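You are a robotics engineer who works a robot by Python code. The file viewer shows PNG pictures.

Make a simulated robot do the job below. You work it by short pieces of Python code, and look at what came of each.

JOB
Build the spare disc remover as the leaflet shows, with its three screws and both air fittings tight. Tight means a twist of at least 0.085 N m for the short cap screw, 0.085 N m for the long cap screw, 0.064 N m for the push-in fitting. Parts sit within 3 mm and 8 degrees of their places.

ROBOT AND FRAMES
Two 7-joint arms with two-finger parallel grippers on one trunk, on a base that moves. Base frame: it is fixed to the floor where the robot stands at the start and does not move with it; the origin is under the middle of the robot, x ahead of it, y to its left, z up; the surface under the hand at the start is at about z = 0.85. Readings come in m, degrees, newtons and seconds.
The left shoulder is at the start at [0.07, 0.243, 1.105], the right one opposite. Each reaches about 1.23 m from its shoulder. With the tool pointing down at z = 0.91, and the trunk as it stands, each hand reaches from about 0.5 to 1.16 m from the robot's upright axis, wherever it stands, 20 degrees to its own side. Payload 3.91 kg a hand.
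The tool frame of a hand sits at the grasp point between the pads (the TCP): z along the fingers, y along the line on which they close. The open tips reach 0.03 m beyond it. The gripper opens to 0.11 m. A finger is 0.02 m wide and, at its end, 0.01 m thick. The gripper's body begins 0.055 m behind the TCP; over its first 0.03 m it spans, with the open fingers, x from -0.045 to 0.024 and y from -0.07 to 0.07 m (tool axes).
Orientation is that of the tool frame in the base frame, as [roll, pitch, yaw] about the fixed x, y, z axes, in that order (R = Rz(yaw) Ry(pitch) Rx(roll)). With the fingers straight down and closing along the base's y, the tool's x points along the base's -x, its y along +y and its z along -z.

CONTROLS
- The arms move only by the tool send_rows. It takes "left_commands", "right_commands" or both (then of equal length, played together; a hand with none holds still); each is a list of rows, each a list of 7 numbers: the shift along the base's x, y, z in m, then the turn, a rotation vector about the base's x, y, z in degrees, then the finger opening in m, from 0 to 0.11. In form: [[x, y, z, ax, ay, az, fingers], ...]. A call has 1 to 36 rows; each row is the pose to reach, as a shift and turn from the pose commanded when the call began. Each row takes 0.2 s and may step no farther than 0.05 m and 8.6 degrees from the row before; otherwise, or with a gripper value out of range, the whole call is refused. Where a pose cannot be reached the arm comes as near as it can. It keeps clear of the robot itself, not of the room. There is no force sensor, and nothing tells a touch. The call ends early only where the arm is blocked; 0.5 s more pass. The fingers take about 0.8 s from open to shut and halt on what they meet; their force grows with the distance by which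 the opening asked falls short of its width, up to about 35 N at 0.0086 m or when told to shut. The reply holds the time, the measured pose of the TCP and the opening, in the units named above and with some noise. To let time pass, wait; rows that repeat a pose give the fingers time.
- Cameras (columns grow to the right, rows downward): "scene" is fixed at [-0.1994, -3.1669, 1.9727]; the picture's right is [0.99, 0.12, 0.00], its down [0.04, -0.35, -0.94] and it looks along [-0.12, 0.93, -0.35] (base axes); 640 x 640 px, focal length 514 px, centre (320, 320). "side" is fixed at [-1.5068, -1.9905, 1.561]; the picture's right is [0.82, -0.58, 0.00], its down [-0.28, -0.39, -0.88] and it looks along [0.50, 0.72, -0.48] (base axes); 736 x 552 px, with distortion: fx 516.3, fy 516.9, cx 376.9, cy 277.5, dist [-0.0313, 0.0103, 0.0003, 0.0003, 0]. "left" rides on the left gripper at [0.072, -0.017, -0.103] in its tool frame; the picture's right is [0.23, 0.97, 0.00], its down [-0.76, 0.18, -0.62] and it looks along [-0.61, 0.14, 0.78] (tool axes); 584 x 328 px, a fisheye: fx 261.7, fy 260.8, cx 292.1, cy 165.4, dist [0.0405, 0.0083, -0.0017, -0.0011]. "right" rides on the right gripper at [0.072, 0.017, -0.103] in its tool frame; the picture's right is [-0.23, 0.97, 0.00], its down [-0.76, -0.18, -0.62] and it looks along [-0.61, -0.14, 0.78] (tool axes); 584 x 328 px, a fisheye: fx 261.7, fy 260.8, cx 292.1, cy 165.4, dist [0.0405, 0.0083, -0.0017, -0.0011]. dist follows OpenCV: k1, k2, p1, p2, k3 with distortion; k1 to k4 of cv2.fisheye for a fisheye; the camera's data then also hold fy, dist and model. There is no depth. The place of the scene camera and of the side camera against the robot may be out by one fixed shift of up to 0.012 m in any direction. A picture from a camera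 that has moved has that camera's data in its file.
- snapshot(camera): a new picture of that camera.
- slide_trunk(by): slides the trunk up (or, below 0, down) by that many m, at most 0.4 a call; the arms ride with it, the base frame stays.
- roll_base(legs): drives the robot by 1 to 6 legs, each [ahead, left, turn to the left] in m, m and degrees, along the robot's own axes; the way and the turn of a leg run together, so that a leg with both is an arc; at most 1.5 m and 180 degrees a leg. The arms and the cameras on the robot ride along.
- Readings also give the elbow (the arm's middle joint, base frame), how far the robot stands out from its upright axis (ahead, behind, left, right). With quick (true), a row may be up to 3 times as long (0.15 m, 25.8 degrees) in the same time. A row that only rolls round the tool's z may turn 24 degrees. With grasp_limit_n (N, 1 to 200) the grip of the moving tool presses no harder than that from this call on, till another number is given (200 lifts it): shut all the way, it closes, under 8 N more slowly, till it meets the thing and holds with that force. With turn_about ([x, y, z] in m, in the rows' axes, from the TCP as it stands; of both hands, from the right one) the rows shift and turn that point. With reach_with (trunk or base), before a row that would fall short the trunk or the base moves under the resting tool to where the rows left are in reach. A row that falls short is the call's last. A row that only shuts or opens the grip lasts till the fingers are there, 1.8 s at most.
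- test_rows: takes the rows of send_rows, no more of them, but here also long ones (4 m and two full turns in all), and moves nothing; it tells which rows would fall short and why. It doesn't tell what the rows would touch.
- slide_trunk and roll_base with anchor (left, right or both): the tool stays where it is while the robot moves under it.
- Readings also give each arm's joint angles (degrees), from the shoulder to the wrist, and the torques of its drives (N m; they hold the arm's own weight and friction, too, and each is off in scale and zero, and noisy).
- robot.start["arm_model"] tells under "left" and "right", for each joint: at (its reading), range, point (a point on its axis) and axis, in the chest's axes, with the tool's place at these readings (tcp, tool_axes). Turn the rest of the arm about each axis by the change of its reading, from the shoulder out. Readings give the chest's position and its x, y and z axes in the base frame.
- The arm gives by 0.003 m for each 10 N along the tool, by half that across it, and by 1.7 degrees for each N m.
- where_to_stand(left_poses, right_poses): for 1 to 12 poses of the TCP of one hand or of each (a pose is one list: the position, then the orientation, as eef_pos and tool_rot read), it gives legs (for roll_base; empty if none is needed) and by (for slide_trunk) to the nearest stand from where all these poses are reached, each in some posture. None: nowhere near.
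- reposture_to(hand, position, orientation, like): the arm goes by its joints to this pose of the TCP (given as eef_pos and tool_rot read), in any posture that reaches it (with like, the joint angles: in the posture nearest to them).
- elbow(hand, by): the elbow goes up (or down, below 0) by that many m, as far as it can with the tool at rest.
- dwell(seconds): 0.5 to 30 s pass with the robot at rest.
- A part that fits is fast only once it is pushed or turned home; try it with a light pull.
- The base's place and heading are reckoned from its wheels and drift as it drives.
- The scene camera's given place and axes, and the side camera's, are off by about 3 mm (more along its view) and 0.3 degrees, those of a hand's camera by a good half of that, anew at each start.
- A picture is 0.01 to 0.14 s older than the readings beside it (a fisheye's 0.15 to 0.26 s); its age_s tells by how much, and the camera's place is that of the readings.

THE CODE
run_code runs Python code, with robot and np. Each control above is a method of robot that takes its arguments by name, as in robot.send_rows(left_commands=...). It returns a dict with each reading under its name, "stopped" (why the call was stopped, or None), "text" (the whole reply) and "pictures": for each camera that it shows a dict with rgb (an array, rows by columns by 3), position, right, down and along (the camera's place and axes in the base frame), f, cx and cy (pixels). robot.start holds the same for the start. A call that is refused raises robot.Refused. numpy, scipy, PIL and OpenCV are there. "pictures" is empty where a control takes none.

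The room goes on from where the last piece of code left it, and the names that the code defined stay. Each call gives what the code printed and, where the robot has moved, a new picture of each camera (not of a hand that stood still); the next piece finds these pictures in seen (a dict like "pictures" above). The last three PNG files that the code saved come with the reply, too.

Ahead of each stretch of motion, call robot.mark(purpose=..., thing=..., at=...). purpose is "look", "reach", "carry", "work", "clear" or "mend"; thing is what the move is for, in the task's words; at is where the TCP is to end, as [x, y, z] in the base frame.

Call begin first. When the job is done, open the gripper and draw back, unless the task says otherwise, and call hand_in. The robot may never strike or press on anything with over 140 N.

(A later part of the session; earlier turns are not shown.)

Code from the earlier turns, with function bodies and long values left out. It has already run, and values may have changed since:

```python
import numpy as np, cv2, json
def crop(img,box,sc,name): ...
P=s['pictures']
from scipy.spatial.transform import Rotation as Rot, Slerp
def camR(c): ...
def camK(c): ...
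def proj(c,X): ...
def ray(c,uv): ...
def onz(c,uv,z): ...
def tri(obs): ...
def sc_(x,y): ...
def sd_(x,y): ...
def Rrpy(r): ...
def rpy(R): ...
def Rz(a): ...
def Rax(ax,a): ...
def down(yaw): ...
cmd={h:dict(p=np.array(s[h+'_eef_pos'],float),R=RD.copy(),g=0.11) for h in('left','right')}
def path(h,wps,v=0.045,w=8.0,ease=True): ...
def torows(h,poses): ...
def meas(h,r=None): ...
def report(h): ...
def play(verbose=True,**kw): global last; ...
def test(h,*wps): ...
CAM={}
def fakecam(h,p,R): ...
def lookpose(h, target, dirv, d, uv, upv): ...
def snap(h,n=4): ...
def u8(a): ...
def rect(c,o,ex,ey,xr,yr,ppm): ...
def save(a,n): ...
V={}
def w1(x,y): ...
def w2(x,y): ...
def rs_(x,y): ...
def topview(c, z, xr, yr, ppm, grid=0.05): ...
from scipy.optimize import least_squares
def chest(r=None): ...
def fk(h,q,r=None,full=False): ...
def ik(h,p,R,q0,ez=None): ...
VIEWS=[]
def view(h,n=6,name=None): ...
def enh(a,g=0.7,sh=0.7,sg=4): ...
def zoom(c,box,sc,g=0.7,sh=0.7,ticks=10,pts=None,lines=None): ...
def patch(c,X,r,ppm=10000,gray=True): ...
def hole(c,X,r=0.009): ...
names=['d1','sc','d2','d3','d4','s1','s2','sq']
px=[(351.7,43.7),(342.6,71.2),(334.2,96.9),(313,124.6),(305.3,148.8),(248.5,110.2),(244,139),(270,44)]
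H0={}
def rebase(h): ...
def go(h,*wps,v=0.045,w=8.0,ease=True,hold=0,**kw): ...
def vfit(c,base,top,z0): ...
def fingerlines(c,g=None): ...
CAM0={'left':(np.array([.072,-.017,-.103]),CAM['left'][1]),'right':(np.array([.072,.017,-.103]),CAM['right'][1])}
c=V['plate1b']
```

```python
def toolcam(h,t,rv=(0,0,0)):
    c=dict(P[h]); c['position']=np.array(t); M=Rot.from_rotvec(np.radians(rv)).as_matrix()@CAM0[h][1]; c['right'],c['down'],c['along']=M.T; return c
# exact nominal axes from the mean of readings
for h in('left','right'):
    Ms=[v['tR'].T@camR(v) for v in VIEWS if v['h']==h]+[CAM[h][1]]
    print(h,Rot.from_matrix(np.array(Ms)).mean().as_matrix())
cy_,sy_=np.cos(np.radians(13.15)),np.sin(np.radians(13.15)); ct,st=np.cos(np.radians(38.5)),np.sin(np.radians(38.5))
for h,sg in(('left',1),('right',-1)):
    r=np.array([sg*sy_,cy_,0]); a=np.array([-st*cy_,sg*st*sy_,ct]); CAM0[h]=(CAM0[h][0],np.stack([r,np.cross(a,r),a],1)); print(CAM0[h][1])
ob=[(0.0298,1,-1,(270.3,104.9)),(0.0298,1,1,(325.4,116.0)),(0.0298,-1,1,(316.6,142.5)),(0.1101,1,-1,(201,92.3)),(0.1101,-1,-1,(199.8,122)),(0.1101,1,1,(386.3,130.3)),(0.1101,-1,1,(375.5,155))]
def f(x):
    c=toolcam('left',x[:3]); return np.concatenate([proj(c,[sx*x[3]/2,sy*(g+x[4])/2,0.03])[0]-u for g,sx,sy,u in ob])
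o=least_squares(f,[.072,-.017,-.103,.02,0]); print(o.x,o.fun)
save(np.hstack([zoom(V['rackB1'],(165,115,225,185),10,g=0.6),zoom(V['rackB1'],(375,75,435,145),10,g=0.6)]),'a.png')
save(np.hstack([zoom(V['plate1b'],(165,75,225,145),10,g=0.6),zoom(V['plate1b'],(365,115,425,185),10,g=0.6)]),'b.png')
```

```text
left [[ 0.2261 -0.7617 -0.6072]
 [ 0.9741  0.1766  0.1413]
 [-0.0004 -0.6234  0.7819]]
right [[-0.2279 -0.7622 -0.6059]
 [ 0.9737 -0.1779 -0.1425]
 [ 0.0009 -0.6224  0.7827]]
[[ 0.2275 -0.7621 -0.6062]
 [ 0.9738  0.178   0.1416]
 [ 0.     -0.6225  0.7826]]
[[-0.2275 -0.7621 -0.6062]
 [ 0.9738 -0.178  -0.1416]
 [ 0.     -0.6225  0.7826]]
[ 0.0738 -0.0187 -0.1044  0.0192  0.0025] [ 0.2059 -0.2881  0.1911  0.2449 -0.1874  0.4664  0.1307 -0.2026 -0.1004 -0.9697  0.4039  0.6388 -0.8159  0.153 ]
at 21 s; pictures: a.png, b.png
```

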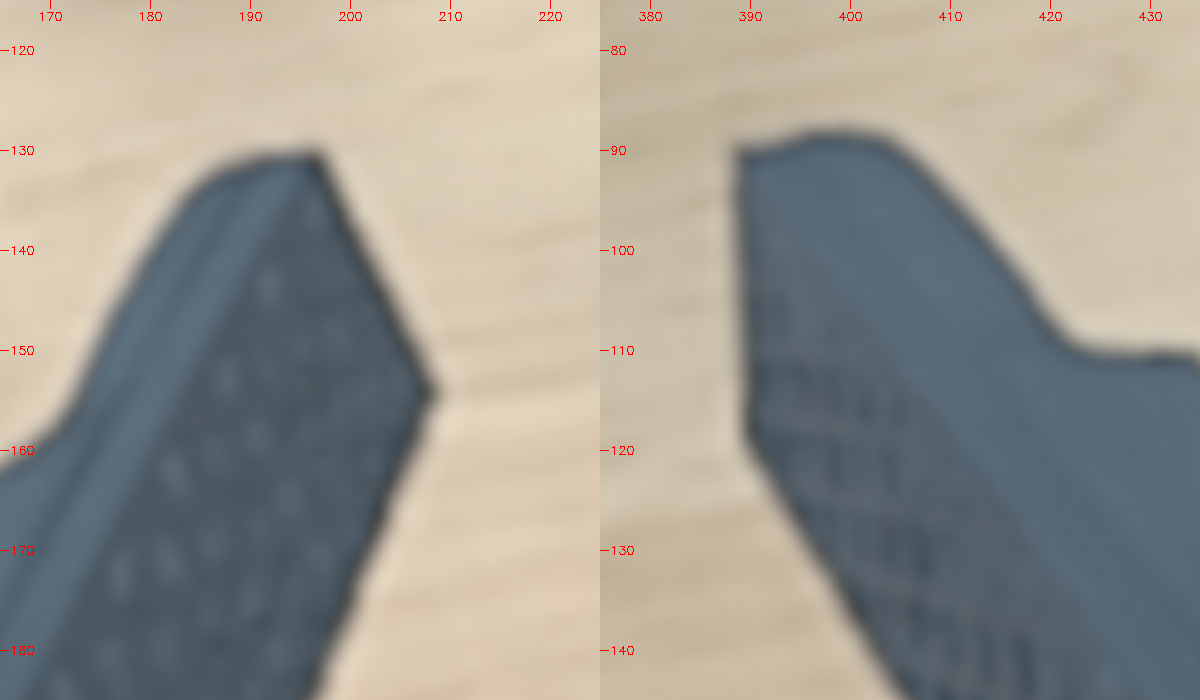

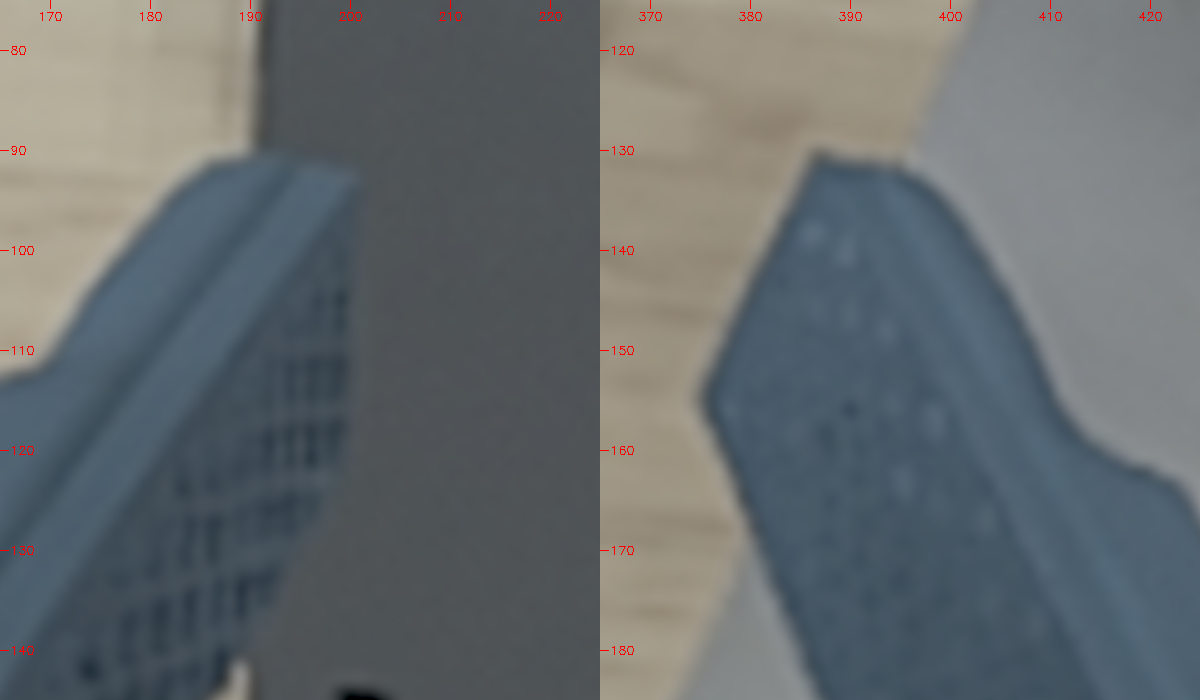

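```python
obr=[(0.1101,1,-1,(196.9,129.5)),(0.1101,-1,-1,(209,154.3)),(0.1101,1,1,(388.2,89.7)),(0.1101,-1,1,(389.4,119))]
obl=ob[:3]+[(0.1101,1,-1,(201.2,92.3)),(0.1101,-1,-1,(200,121.5)),(0.1101,1,1,(386.5,130)),(0.1101,-1,1,(374.8,155))]
def f(x):
    r=[]
    for h,t,O in(('left',x[:3],obl),('right',x[3:6],obr)):
        c=toolcam(h,t); r+=[proj(c,[sx*x[6]/2,sy*(g+x[7])/2,0.03])[0]-u for g,sx,sy,u in O]
    return np.concatenate(r)
o=least_squares(f,[.072,-.017,-.103,.072,.017,-.103,.02,0]); print(o.x,o.fun)
HE={'left':(o.x[:3].copy(),np.zeros(3)),'right':(o.x[3:6].copy(),np.zeros(3))}
def toolof(c):
    M=camR(c['raw'] if 'raw' in c else c)@CAM0[c['h']][1].T; U,_,Vt=np.linalg.svd(M); M=U@Vt
    return (c['raw'] if 'raw' in c else c)['position']-M@CAM0[c['h']][0],M
def fix(c,src='cam'):
    if 'raw' not in c: c['raw']={k:c[k] for k in('position','right','down','along')}
    p,M=toolof(c) if src=='cam' else (c['tp'],c['tR'])
    t,rv=HE[c['h']]; c['position']=p+M@t; c['p']=p; c['M']=M
    c['right'],c['down'],c['along']=(M@Rot.from_rotvec(np.radians(rv)).as_matrix()@CAM0[c['h']][1]).T
    return c
for v in VIEWS: fix(v)
_view=view
def view(h,n=6,name=None):
    c=fix(_view(h,n,name)); print('cam-tool',c['p'],'vs reading mm',np.round((c['p']-c['tp'])*1e3,1),'vs cmd',np.round((c['p']-c['cp'])*1e3,1),'rot',np.round(np.degrees(Rot.from_matrix(c['M']@c['cR'].T).as_rotvec()),2)); return c
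c=V['rackA1']
B,z,_=vfit(c,(362.5,67.3),(368.5,74.3),0.863); print(B,z)
cmd['left']['p']=c['p'].copy()
robot.mark(purpose='reach',thing='first dowel pin',at=[float(B[0]),float(B[1]),0.93])
go('left',((B[0],B[1],0.93),None,0.024),hold=2)
c=view('left',6,'rackA2')
save(zoom(c,(90,0,450,170),4.3,g=0.9,ticks=20,pts=[B,[B[0],B[1],z]]),'a.png')
```

```text
[ 0.074  -0.0187 -0.1048  0.071   0.0167 -0.1009  0.0191  0.0027] [ 0.1555 -0.3284  0.1536  0.2068 -0.161   0.2528  0.1134 -0.203  -0.1222 -0.662  -0.0183  0.8539 -0.2475 -0.0823 -0.0854 -0.0458  0.1446  0.0438 -0.0106
 -0.2156 -0.0363  0.2285]
[ 0.5864 -0.0004  0.863 ] 0.8825655709794645
left pos [ 0.5857 -0.0019  0.9306] err mm [-0.7 -1.5  0.6] rot err [ 0.3  0.2 -0. ] open 0.024 q [93.3, 32.4, -90.6, 122.7, -87.2, 89.6, -111.7] t 21.8
cam-tool [ 0.5867 -0.0014  0.932 ] vs reading mm [1.  0.5 1.4] vs cmd [ 0.3 -1.   2. ] rot [ 0.24 -0.   -0.05]
at 22 s; pictures: scene, left, side, a.png
```

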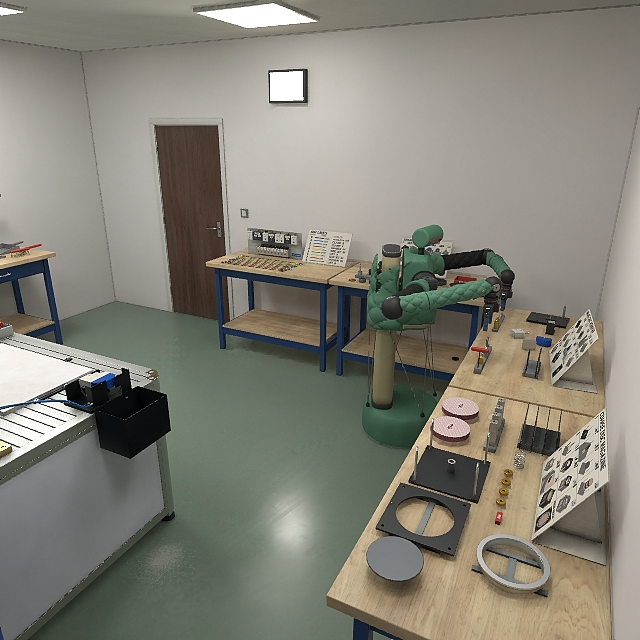

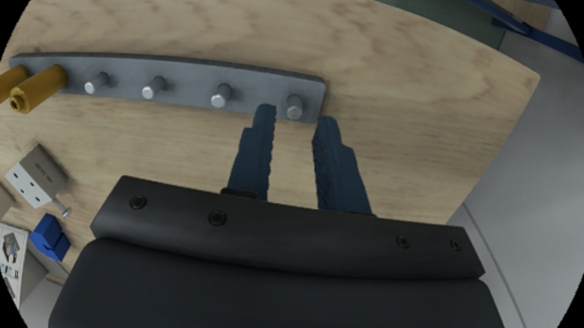

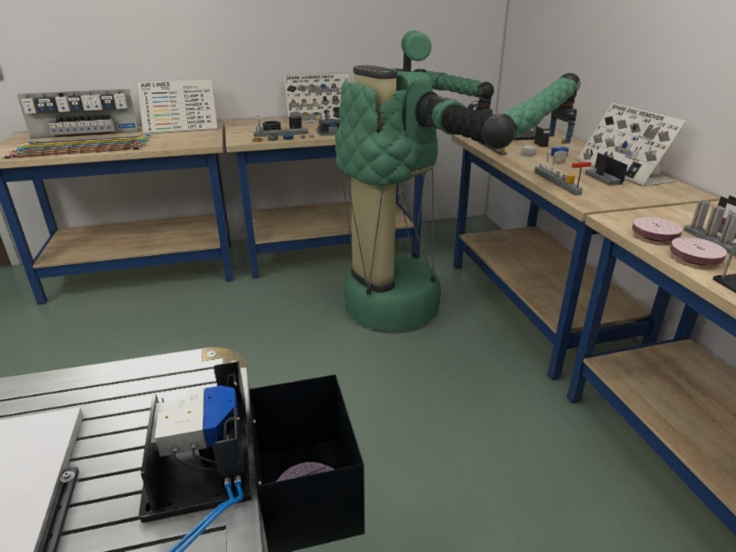

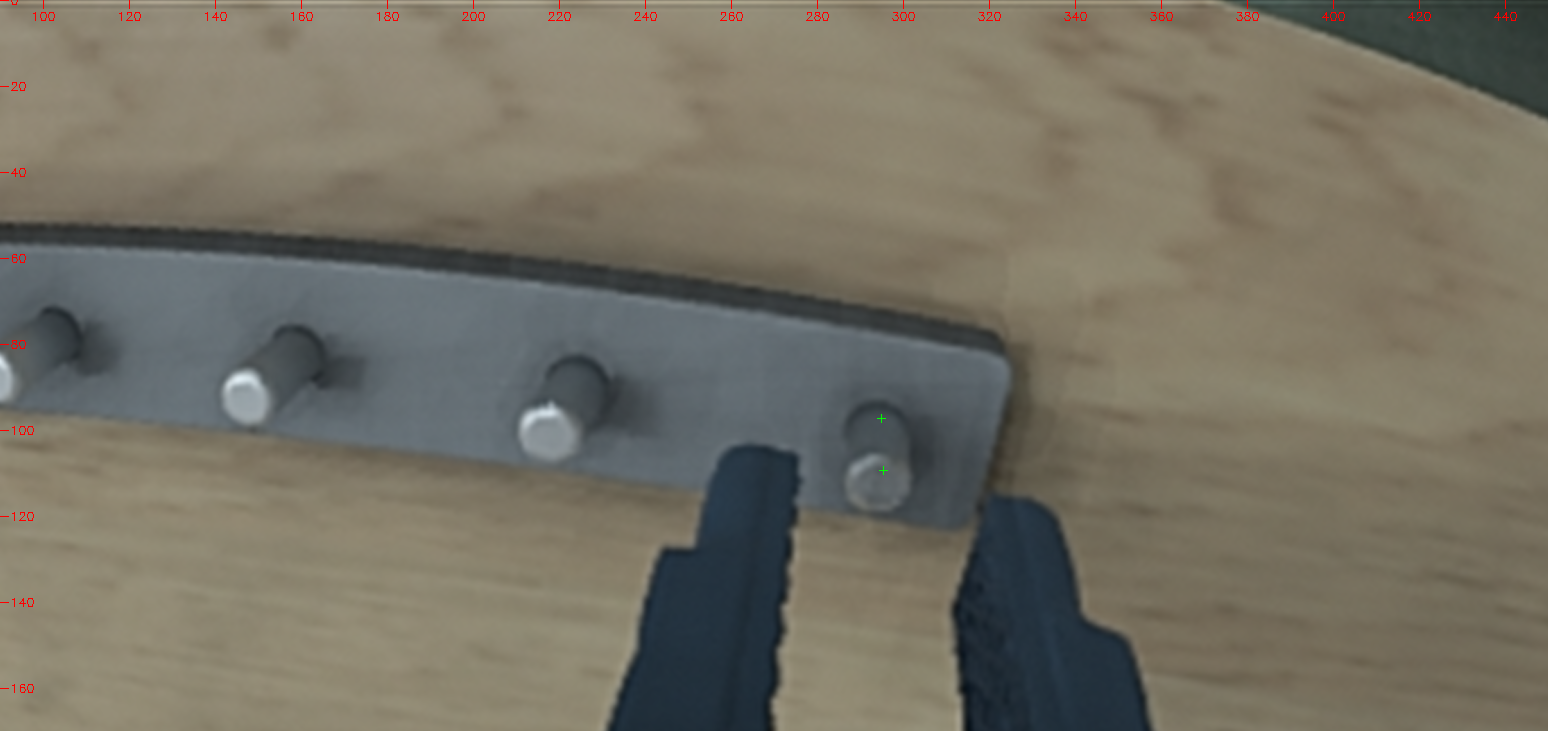

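```python
def woodmask(c):
    im=cv2.GaussianBlur(np.asarray(c['rgb'],np.float32),(0,0),1.0); r,g,b=im[...,0],im[...,1],im[...,2]
    m=(r>g*1.02)&(r<g*1.32)&(b<g*0.93)&(b>g*0.62)&(g>62)
    m[:2]=0; m[:,:2]=0; m[:,-2:]=0; m[235:]=0
    return cv2.erode(m.astype(np.uint8),np.ones((7,7),np.uint8))
def ortho(c,z,xr,yr,ppm):
    xs=np.arange(xr[0],xr[1],1/ppm); ys=np.arange(yr[0],yr[1],1/ppm); X,Y=np.meshgrid(xs,ys,indexing='ij')
    uv=proj(c,np.stack([X,Y,np.full_like(X,z)],-1).reshape(-1,3)).reshape(X.shape+(2,)).astype(np.float32)
    im=cv2.remap(np.log(np.asarray(c['rgb'],np.float32).mean(2)+5),uv[...,0],uv[...,1],cv2.INTER_CUBIC)
    m=cv2.remap(woodmask(c),uv[...,0],uv[...,1],cv2.INTER_NEAREST).astype(np.float32)
    m*=(np.hypot(X-c['position'][0],Y-c['position'][1])<1.45*(c['position'][2]-z))
    return im,m
def match(a,b,z=0.85,ppm=1200,win=0.014,step=0.016,sr=0.007,minc=0.8):
    ca,cb=a['position'],b['position']; ra,rb=1.45*(ca[2]-z),1.45*(cb[2]-z)
    xr=(max(ca[0]-ra,cb[0]-rb),min(ca[0]+ra,cb[0]+rb)); yr=(max(ca[1]-ra,cb[1]-rb),min(ca[1]+ra,cb[1]+rb))
    if xr[1]-xr[0]<0.06 or yr[1]-yr[0]<0.06: return None
    A,ma=ortho(a,z,xr,yr,ppm); B,mb=ortho(b,z,xr,yr,ppm); m=ma*mb
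    def bp(I,m):
        g=lambda s_: cv2.GaussianBlur(I*m,(0,0),s_)/(cv2.GaussianBlur(m,(0,0),s_)+1e-4)
        return ((g(1.6)-g(5))*m).astype(np.float32)
    A=bp(A,ma); B=bp(B,mb); w=int(win*ppm); sR=int(sr*ppm); st=int(step*ppm); out=[]
    gx=np.gradient(A,axis=0); gy=np.gradient(A,axis=1)
    for i in range(w+sR,A.shape[0]-w-sR-1,st):
        for j in range(w+sR,A.shape[1]-w-sR-1,st):
            if m[i-w-2:i+w+3,j-w-2:j+w+3].min()<1: continue
            T=A[i-w:i+w+1,j-w:j+w+1]; R=cv2.matchTemplate(B[i-w-sR:i+w+sR+1,j-w-sR:j+w+sR+1],T,cv2.TM_CCOEFF_NORMED)
            k=np.unravel_index(R.argmax(),R.shape)
            if R[k]<minc or min(k)==0 or max(k)==2*sR: continue
            d=np.array(k,float)-sR; G=np.stack([gx[i-w:i+w+1,j-w:j+w+1].ravel(),gy[i-w:i+w+1,j-w:j+w+1].ravel()],1); S=G.T@G
            for it in range(4):
                Q=cv2.getRectSubPix(B,(2*w+1,2*w+1),(j+d[1],i+d[0])); Q=(Q-Q.mean())*T.std()/Q.std(); e=(T-T.mean()-Q).ravel()
                d+=np.clip(np.linalg.solve(S,G.T@e),-1,1)
            C=np.linalg.inv(S)*e.var()*40+np.eye(2)*0.05**2
            Wt=np.linalg.cholesky(np.linalg.inv(C)).T*ppm
            Xa=np.array([xr[0]+i/ppm,yr[0]+j/ppm,z]); Xb=Xa+[d[0]/ppm,d[1]/ppm,0]
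            out.append((ray(a,proj(a,Xa))[0]@camR(a),ray(b,proj(b,Xb))[0]@camR(b),Wt))
    if len(out)<4: return None
    return [np.array(x) for x in zip(*out)]
def hit(pos,R,d,z):
    D=d@R.T; return pos[:2]+D[:,:2]*((z-pos[2])/D[:,2])[:,None]
def relpose(a,b,z=0.85,m=None):
    m=m or match(a,b,z)
    if m is None: return None
    da,db,W=m; Xa=hit(a['position'],camR(a),da,z)
    def f(x): return np.einsum('nij,nj->ni',W,hit(b['position']+x[:3]*1e-3,Rot.from_rotvec(np.radians(x[3:])).as_matrix()@camR(b),db,z)-Xa).ravel()
    o=least_squares(f,np.zeros(6),loss='soft_l1'); sd=np.sqrt(np.diag(np.linalg.inv(o.jac.T@o.jac)))
    return o.x,sd,len(da),np.sqrt(np.mean(o.fun**2))
for src in('cam','tcp'):
    for v in VIEWS: fix(v,src)
    for z in(0.85,0.853):
        print(src,z,relpose(V['rackA1'],V['rackA2'],z))
    print(src,'plate1b-rackA1',relpose(V['rackA1'],V['plate1b'],0.85))
    print(src,'r1-rackA1',relpose(V['rackA1'],V['r1'],0.85))
    print(src,'r1-rackB1',relpose(V['rackB1'],V['r1'],0.85))
```

```text
cam 0.85 (array([-1.6779,  1.266 ,  0.3288, -0.0748,  0.1769, -0.0107]), array([0.0838, 0.135 , 0.0755, 0.0216, 0.028 , 0.0118]), 91, np.float64(0.6407991664107138))
cam 0.853 (array([-1.6713,  0.6289,  0.8836, -0.0978,  0.1664, -0.0263]), array([0.0836, 0.1201, 0.0716, 0.0194, 0.0278, 0.0108]), 92, np.float64(0.6768812984870378))
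cam plate1b-rackA1 None
cam r1-rackA1 None
cam r1-rackB1 (array([-0.6922,  1.5612, -2.3256, -0.3908,  0.2118,  0.3022]), array([0.9048, 0.6466, 0.3699, 0.0938, 0.162 , 0.0166]), 28, np.float64(1.0043842507496241))
tcp 0.85 (array([-1.2475,  2.5046,  1.243 , -0.1126,  0.0835, -0.068 ]), array([0.0873, 0.1483, 0.0772, 0.023 , 0.0292, 0.0125]), 90, np.float64(0.7694592965477349))
tcp 0.853 (array([-1.2056,  1.9405,  1.8035, -0.1458,  0.0779, -0.0866]), array([0.0859, 0.1195, 0.0762, 0.0194, 0.0288, 0.0108]), 91, np.float64(0.7820752571224336))
tcp plate1b-rackA1 None
tcp r1-rackA1 None
tcp r1-rackB1 (array([-1.718 ,  0.0256, -1.3996, -0.1131, -0.1006,  0.2847]), array([0.8882, 0.6376, 0.3447, 0.0906, 0.158 , 0.0151]), 28, np.float64(1.0969259379251903))
at 22 s; pictures: none, as the robot has not moved
```

```python
for v in VIEWS: fix(v,'cam')
c=V['plate1b']
def edgepts(c,A,B,r=0.004,n=20,pol=0):
    """sub-pixel edge points on the plane z=A[2], across segment A-B"""
    A=np.array(A,float);B=np.array(B,float); t=(B-A)/np.linalg.norm(B-A); nn=np.array([-t[1],t[0],0]); ss=np.arange(-r,r,0.00005); out=[]
    G=np.asarray(c['rgb'],np.float32).mean(2)
    for u in np.linspace(0,1,n):
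        X=A+(B-A)*u; W=X+ss[:,None,None]*nn+np.linspace(-.001,.001,5)[None,:,None]*t
        uv=proj(c,W.reshape(-1,3)).reshape(len(ss),5,2).astype(np.float32)
        pr=cv2.remap(G,uv[...,0],uv[...,1],cv2.INTER_CUBIC).mean(1); g=np.gradient(cv2.GaussianBlur(pr[:,None],(0,0),6)[:,0])
        g=np.abs(g) if pol==0 else g*pol; k=g[10:-10].argmax()+10; out.append(X+ss[k]*nn)
    return np.array(out)
Z=0.862
Hs={n:hole(c,onz(c,u,Z)[0],0.010) for n,u in zip(names,px)}
ex=Hs['d2'][0]-Hs['d1'][0]; ex/=np.linalg.norm(ex); ey=np.array([-ex[1],ex[0],0]); O=Hs['d1'][0]
print(np.degrees(np.arctan2(ex[1],ex[0])))
for n,(X,d) in Hs.items(): print(n,np.round([(X-O)@ex*1e3,(X-O)@ey*1e3],2),round(d*1e3,2))
W=lambda a,b: O+ex*a*1e-3+ey*b*1e-3
for nm,a,b in[('left',(-5,22),(170,22)),('right',(-5,-138),(60,-138)),('right2',(165,-138),(195,-138)),('far',(204,-10),(204,-125)),('near',(-16,10),(-16,-40))]:
    E=edgepts(c,W(*a),W(*b),n=8); print(nm,np.round((E-O)@(ey if a[1]==b[1] else ex)*1e3,1))
for nm,u in[('slotA',(207.4,49.7)),('slotB',(201.3,154)),('slotC',(277,192.3))]:
    X,d=hole(c,onz(c,u,Z)[0],0.02 if nm=='slotA' else 0.0185); print(nm,np.round([(X-O)@ex*1e3,(X-O)@ey*1e3],2),d*d*np.pi/4*1e6)
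a=rect(c,O,-ey,ex,(-.035,.15),(-.03,.215),5000); save(enh(a,0.5),'a.png')
```

```text
-24.723344653283533
d1 [0. 0.] 10.12
sc [28.26 -0.07] 5.6
d2 [56.46  0.  ] 9.9
d3 [ 92.71 -12.2 ] 9.89
d4 [124.94 -12.24] 9.85
s1 [ 90.64 -81.88] 12.08
s2 [127.01 -81.95] 11.95
sq [ 18.27 -72.49] 11.11
left [24.2 24.  23.4 23.6 23.4 23.6 23.5 23.9]
right [-141.2 -141.4 -139.8 -134.6 -134.6 -134.6 -134.7 -140. ]
right2 [-134.6 -134.6 -134.6 -141.4 -141.3 -141.4 -141.4 -141.4]
far [207.3 203.2 201.8 206.  206.3 206.5 206.8 207.2]
near [-18.4 -18.2 -18.4 -18.2 -18.3 -18.6 -18.6 -18.5]
slotA [  34.57 -130.45] 218.05999999999992
slotB [ 159.   -130.58] 212.26999999999998
slotC [199.9 -30.7] 252.16000000000008
at 22 s; pictures: a.png
```

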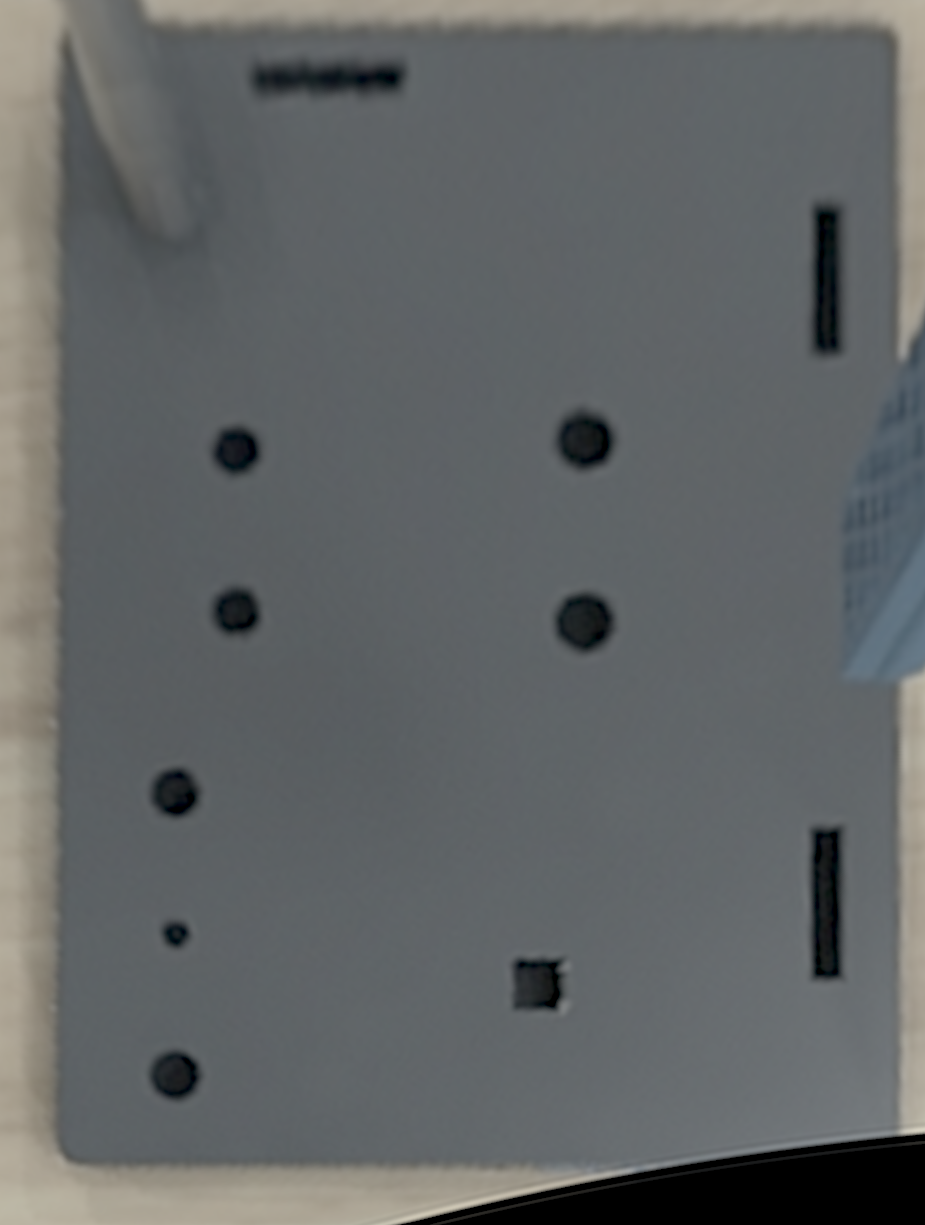

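```python
PM={'d1':(0,0),'sc':(28,0),'d2':(56,0),'d3':(92,-12),'d4':(124,-12),'s1':(90,-81),'s2':(126,-81),'sq':(18,-72),'slotA':(34,-129),'slotB':(158,-129),'slotC':(198,-30)}
def circ(X,r,n=40):
    t=np.linspace(0,2*np.pi,n); return np.array(X)+np.stack([r*np.cos(t),r*np.sin(t),0*t],1)
def tile(ims,nc):
    h=max(i.shape[0] for i in ims); w=max(i.shape[1] for i in ims)
    ims=[np.pad(i,((0,h-i.shape[0]+4),(0,w-i.shape[1]+4),(0,0)),constant_values=255) for i in ims]
    while len(ims)%nc: ims.append(ims[0]*0)
    return np.vstack([np.hstack(ims[i:i+nc]) for i in range(0,len(ims),nc)])
def zat(c,u,r=18,sc=10,**k):
    if len(u)==3: u=proj(c,u)[0]
    x,y=int(round(u[0])),int(round(u[1])); k.setdefault('ticks',5 if sc>=9 else 10); return zoom(c,(x-r,y-r,x+r,y+r),sc,**k)
ims=[zat(V['rackA2'],u,19,10,g=0.9) for u in[(294,106),(221,96),(153,87),(96,84)]]+[zat(V['rackA1'],u,19,10,g=0.9) for u in[(365,71),(307,58),(244,47),(184,41)]]
save(tile(ims,4),'a.png')
```

```text
at 22 s; pictures: a.png
```

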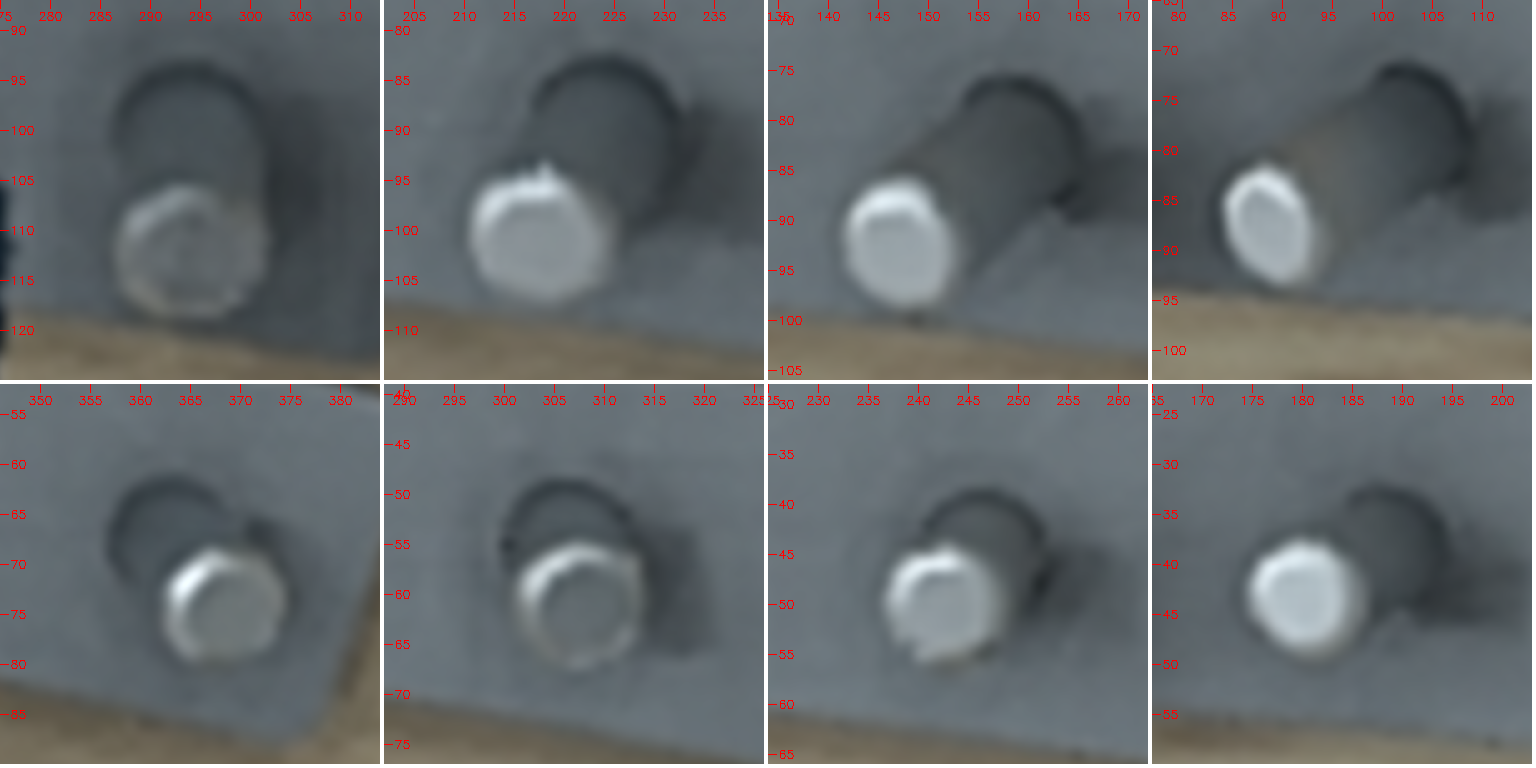

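```python
T2=[(294.1,112.0),(217.6,100.5),(147.2,92.5),(88.9,87.4)]; T1=[(368.3,74.2),(307.6,61.0),(242.4,49.8),(180.2,43.0)]
B2=[(293.6,99.6),(224.3,89),(158.5,82),(102.3,77.8)]
for k,T in(('rackA2',T2),('rackA1',T1)):
    c=V[k]; X=onz(c,T,0.882); d=np.linalg.norm(np.diff(X,axis=0),axis=1); z=c['position'][2]-(c['position'][2]-0.882)*0.05/d.mean()
    print(k,d*1e3,z,onz(c,T,z))
for a,b in zip(T1,T2): print(tri([(V['rackA1'],a),(V['rackA2'],b)]))
print(onz(V['rackA2'],B2,0.864))
```

```text
rackA2 [50.8556 50.7132 50.5575] 0.8841639907452168 [[ 0.5875 -0.0015  0.8842]
 [ 0.5706 -0.0487  0.8842]
 [ 0.5539 -0.0958  0.8842]
 [ 0.537  -0.1427  0.8842]]
rackA1 [50.4685 50.9881 50.4263] 0.8844958634514785 [[ 0.5854 -0.0009  0.8845]
 [ 0.5689 -0.0479  0.8845]
 [ 0.5516 -0.0952  0.8845]
 [ 0.5347 -0.142   0.8845]]
(array([ 0.5848, -0.0014,  0.888 ]), [array([0.4, 0.8]), array([-0.5, -1. ])])
(array([ 0.5688, -0.0478,  0.8869]), [array([0.3, 0.8]), array([-0.4, -0.9])])
(array([ 0.5524, -0.0948,  0.8858]), [array([0.5, 1.3]), array([-0.7, -1.4])])
(array([ 0.5357, -0.1416,  0.8853]), [array([0.5, 1.3]), array([-0.7, -1.3])])
[[ 0.5876 -0.0016  0.864 ]
 [ 0.5707 -0.0487  0.864 ]
 [ 0.554  -0.0966  0.864 ]
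 [ 0.537  -0.1446  0.864 ]]
at 22 s; pictures: none, as the robot has not moved
```

```python
c=V['rackA2']; cmd['left']['p']=c['p'].copy()
robot.mark(purpose='reach',thing='first dowel pin',at=[0.5875,-0.0015,0.899])
go('left',((0.5875,-0.0015,0.899),None,0.018),v=0.015,hold=2)
c=view('left',6,'rackA3')
x=relpose(V['rackA2'],c,0.85); print(x)
save(zoom(c,(180,70,360,190),8,g=0.8,ticks=10,lines=[[circ((0.5875,-0.0015,0.8842),.0045),circ((0.5706,-0.0487,0.8842),.0045),circ((0.5875,-0.0015,0.8635),.0049)]]),'a.png')
```

```text
left pos [ 0.5872 -0.002   0.8959] err mm [-0.3 -0.5 -3.1] rot err [ 0.1 -0.2  0. ] open 0.018 q [90.9, 32.3, -92.2, 122.7, -90.8, 88.0, -111.6] t 23.5
cam-tool [ 0.5869 -0.0014  0.898 ] vs reading mm [-0.3  0.6  2.1] vs cmd [-0.6  0.1 -1. ] rot [ 0.07 -0.15  0.08]
(array([ 1.1555, -1.2282, -1.2559,  0.0387, -0.0824, -0.084 ]), array([0.1052, 0.0949, 0.0924, 0.0195, 0.0408, 0.0142]), 61, np.float64(0.8093350779202676))
at 24 s; pictures: scene, left, side, a.png
```

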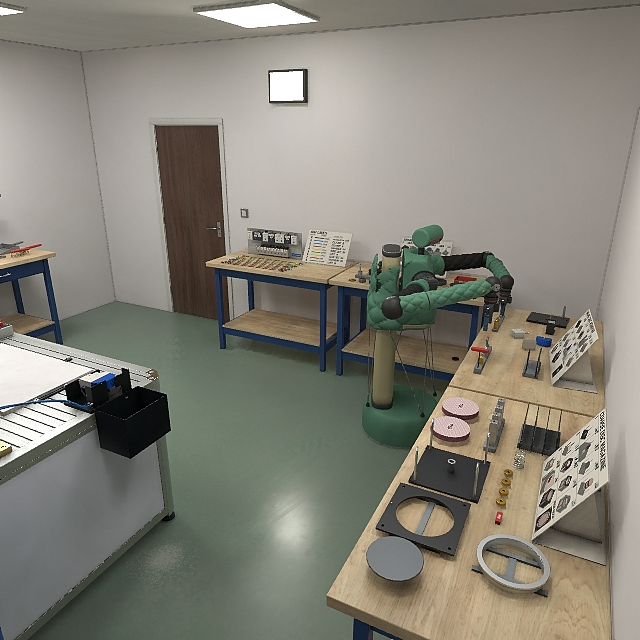

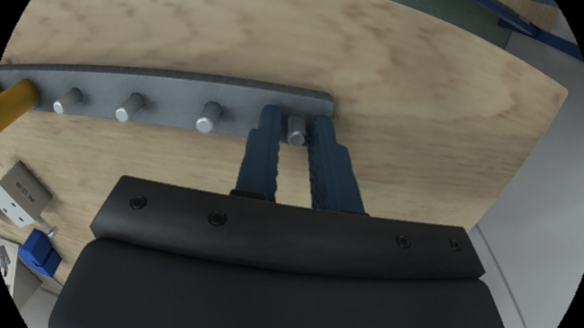

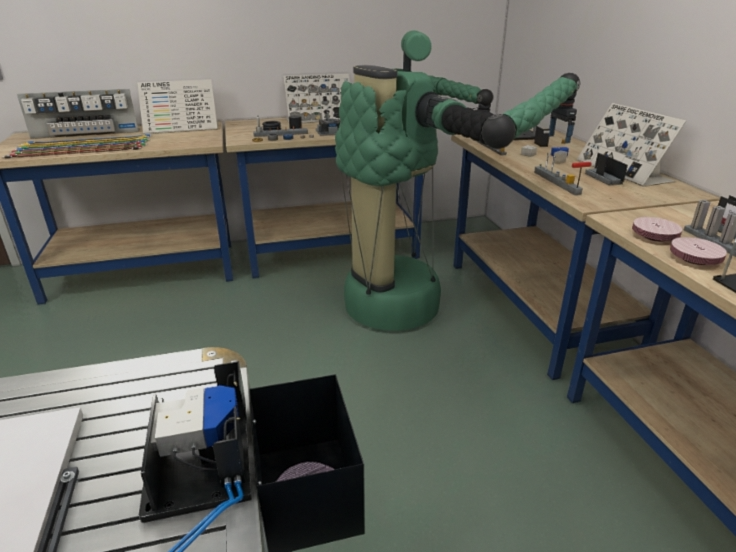

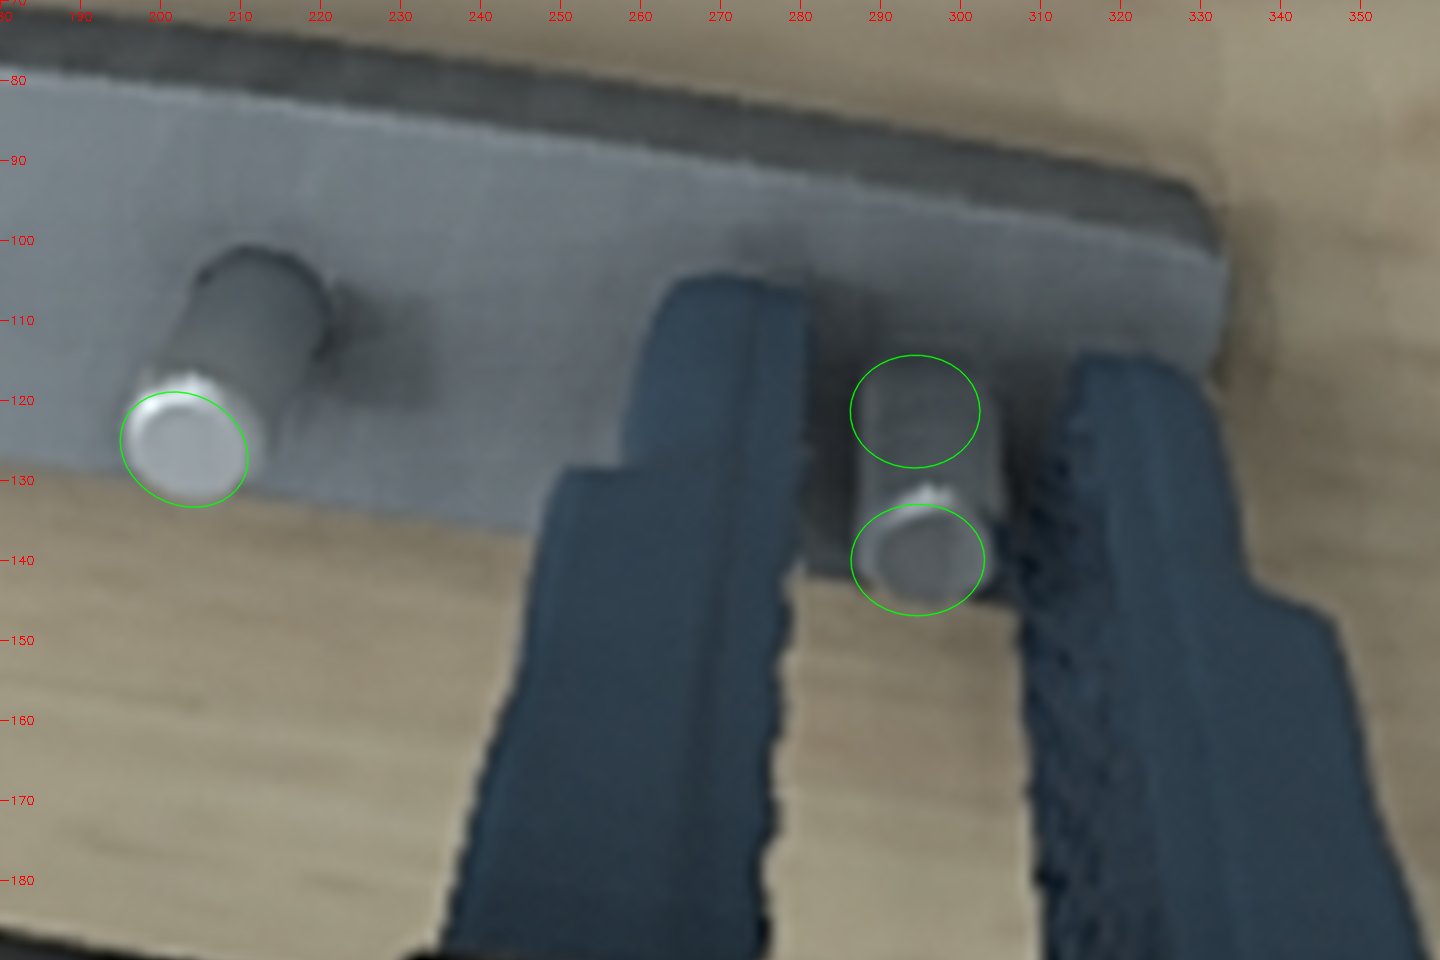

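```python
def shift(c,x):
    c['position']=c['position']+x[:3]*1e-3; Q=Rot.from_rotvec(np.radians(x[3:])).as_matrix()
    c['right'],c['down'],c['along']=(Q@camR(c)).T; c['M']=Q@c['M']; c['p']=c['position']-c['M']@HE[c['h']][0]; return c
def intool(c,X): return (np.array(X)-c['p'])@c['M']
c=V['rackA3']; shift(c,x[0]); print(c['p'],intool(c,(0.5875,-0.0015,0.8842))*1e3, proj(c,[(0.5875,-0.0015,0.8842),(0.5706,-0.0487,0.8842)]))
cmd['left']['p']=c['p'].copy()
go('left',(None,None,0.0),hold=1,grasp_limit_n=25)
c=view('left',6,'rackA4'); x=relpose(V['rackA3'],c,0.85); print(x); shift(c,x[0]); print(c['p'])
save(zoom(c,(180,70,360,190),8,g=0.6,ticks=10,lines=[[circ((0.5875,-0.0015,0.8842),.0045),circ((0.5706,-0.0487,0.8842),.0045),circ((0.5875,-0.0015,0.8635),.0049)]]),'a.png')
```

```text
[ 0.5882 -0.0027  0.8968] [ 1.1237  0.7661 12.6256] [[296.6604 138.9202]
 [203.6209 125.0463]]
left pos [ 0.5867 -0.0015  0.8962] err mm [-1.5  1.2 -0.6] rot err [0.4 0.1 0.1] open 0.0086 q [90.9, 32.3, -92.2, 122.6, -90.5, 88.2, -111.7] t 24.5
cam-tool [ 0.5876 -0.0012  0.8978] vs reading mm [0.9 0.3 1.6] vs cmd [-0.6  1.5  1. ] rot [ 0.21 -0.05 -0.04]
(array([ 0.614 , -1.2565, -0.3582,  0.0214, -0.0772,  0.0141]), array([0.0676, 0.0568, 0.0541, 0.0115, 0.0261, 0.0083]), 61, np.float64(0.5814129183220053))
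[ 0.5884 -0.0024  0.8976]
at 25 s; pictures: scene, left, side, a.png
```

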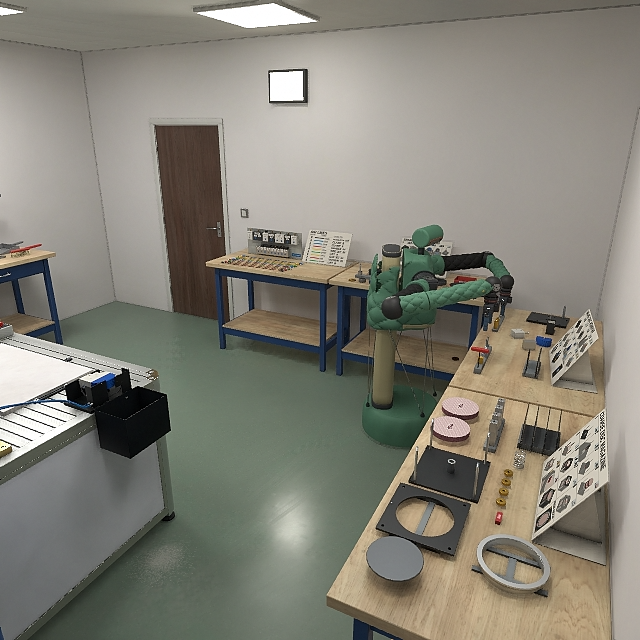

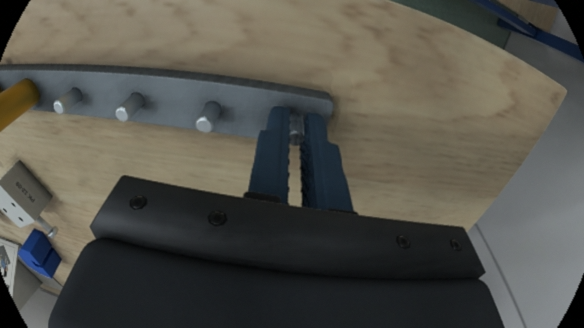

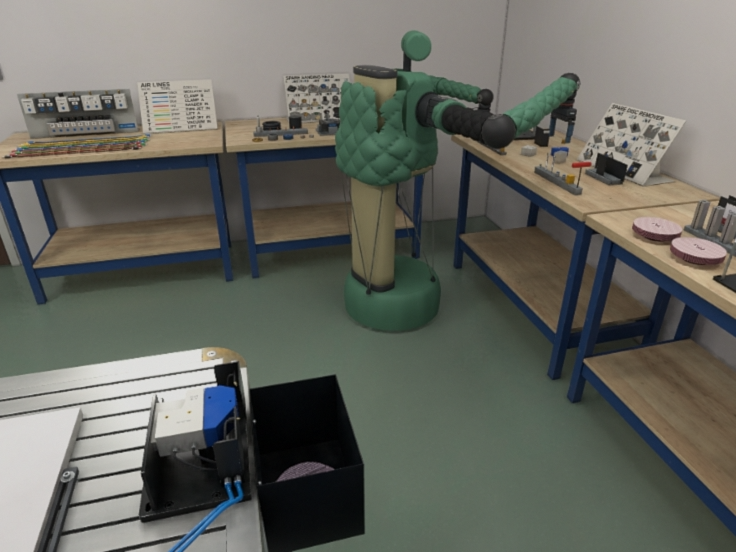

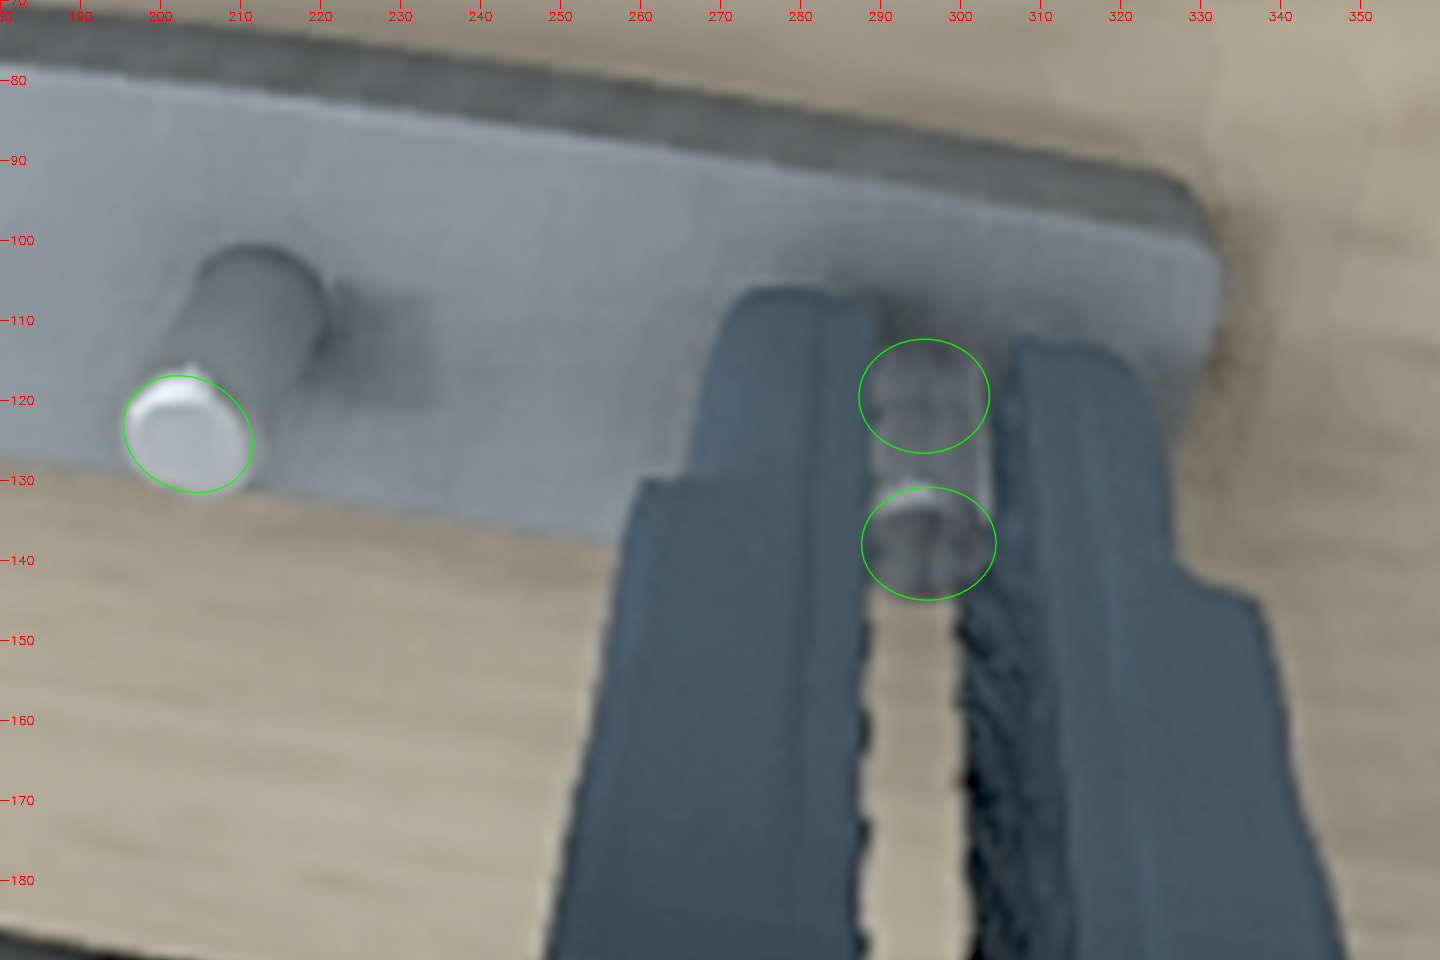

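```python
ZP=0.864
c=V['plate1b']
Hs={n:hole(c,onz(c,u,ZP)[0],0.010)[0] for n,u in zip(names,px)}
def f(x):
    return np.concatenate([(x[:2]+(Rz(x[2])@np.r_[np.array(PM[n])*1e-3,0])[:2]-Hs[n][:2])*1e3 for n in names[:7]])
o=least_squares(f,[.8,.07,-25]); PL=dict(o=np.r_[o.x[:2],ZP],yaw=o.x[2]); print(PL,o.fun)
def PW(a,b=None,z=0):
    if b is None: a,b=PM[a]
    elif isinstance(a,str): z=b; a,b=PM[a]
    return PL['o']+Rz(PL['yaw'])@np.array([a,b,z])*1e-3
def PC(X): return (np.array(X)-PL['o'])@Rz(PL['yaw'])*1e3
cL=dict(V['L0']); cL['h']='left'; fix(cL)
print('post',vfit(cL,rs_(853,203),rs_(868,242),ZP), PC(onz(cL,rs_(853,203),ZP)))
held=intool(V['rackA4'],(0.5875,-0.0015,0.8842)); print(held*1e3)
cmd['left']['p']=V['rackA4']['p'].copy(); p0=cmd['left']['p']
Rp=down(PL['yaw'])
tgt=PW('d4',0)+[0,0,0.048]
robot.mark(purpose='carry',thing='first dowel pin to its hole in the base plate',at=list(map(float,PW('d4',34))))
ps=path('left',[(p0+[0,0,0.018],None,None)],v=0.009,ease=False)
sv=dict(cmd['left']); cmd['left']=dict(p=ps[-1][0],R=ps[-1][1],g=ps[-1][2])
ps+=path('left',[(p0+[0.01,0,0.04],None,None),(tgt+[-0.03,0.012,0.022],Rp,None),(tgt+[0,0,0.008],Rp,None)],v=0.04); cmd['left']=sv
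play(left=ps+[ps[-1]]*2)
c=view('left',6,'d4a')
save(zoom(c,(160,0,420,210),6,g=0.55,ticks=10,pts=[PW(n) for n in PM]),'a.png')
```

```text
{'o': array([0.7993, 0.0721, 0.864 ]), 'yaw': np.float64(-24.799941706021013)} [-0.0105 -0.0059 -0.0192  0.0239 -0.0294 -0.0804  0.0142 -0.0535  0.0484 -0.0616  0.0238  0.0607 -0.0275  0.1167]
post (array([0.9542, 0.004 , 0.864 ]), np.float64(0.9349377887435629), array([ 1.1175, -0.5198])) [[169.1532   3.0867   0.    ]]
[ 1.1401  0.4317 13.365 ]
left pos [0.9089 0.0091 0.919 ] err mm [ 2.  -0.1 -1. ] rot err [ 0.2  0.  -0. ] open 0.0086 q [92.2, 21.3, -91.8, 76.7, -88.1, 89.3, -149.5] t 28.0
cam-tool [0.9088 0.0111 0.9192] vs reading mm [-0.1  2.   0.2] vs cmd [ 1.9  1.8 -0.8] rot [ 0.29 -0.02 -0.08]
at 28 s; pictures: scene, left, side, a.png
```

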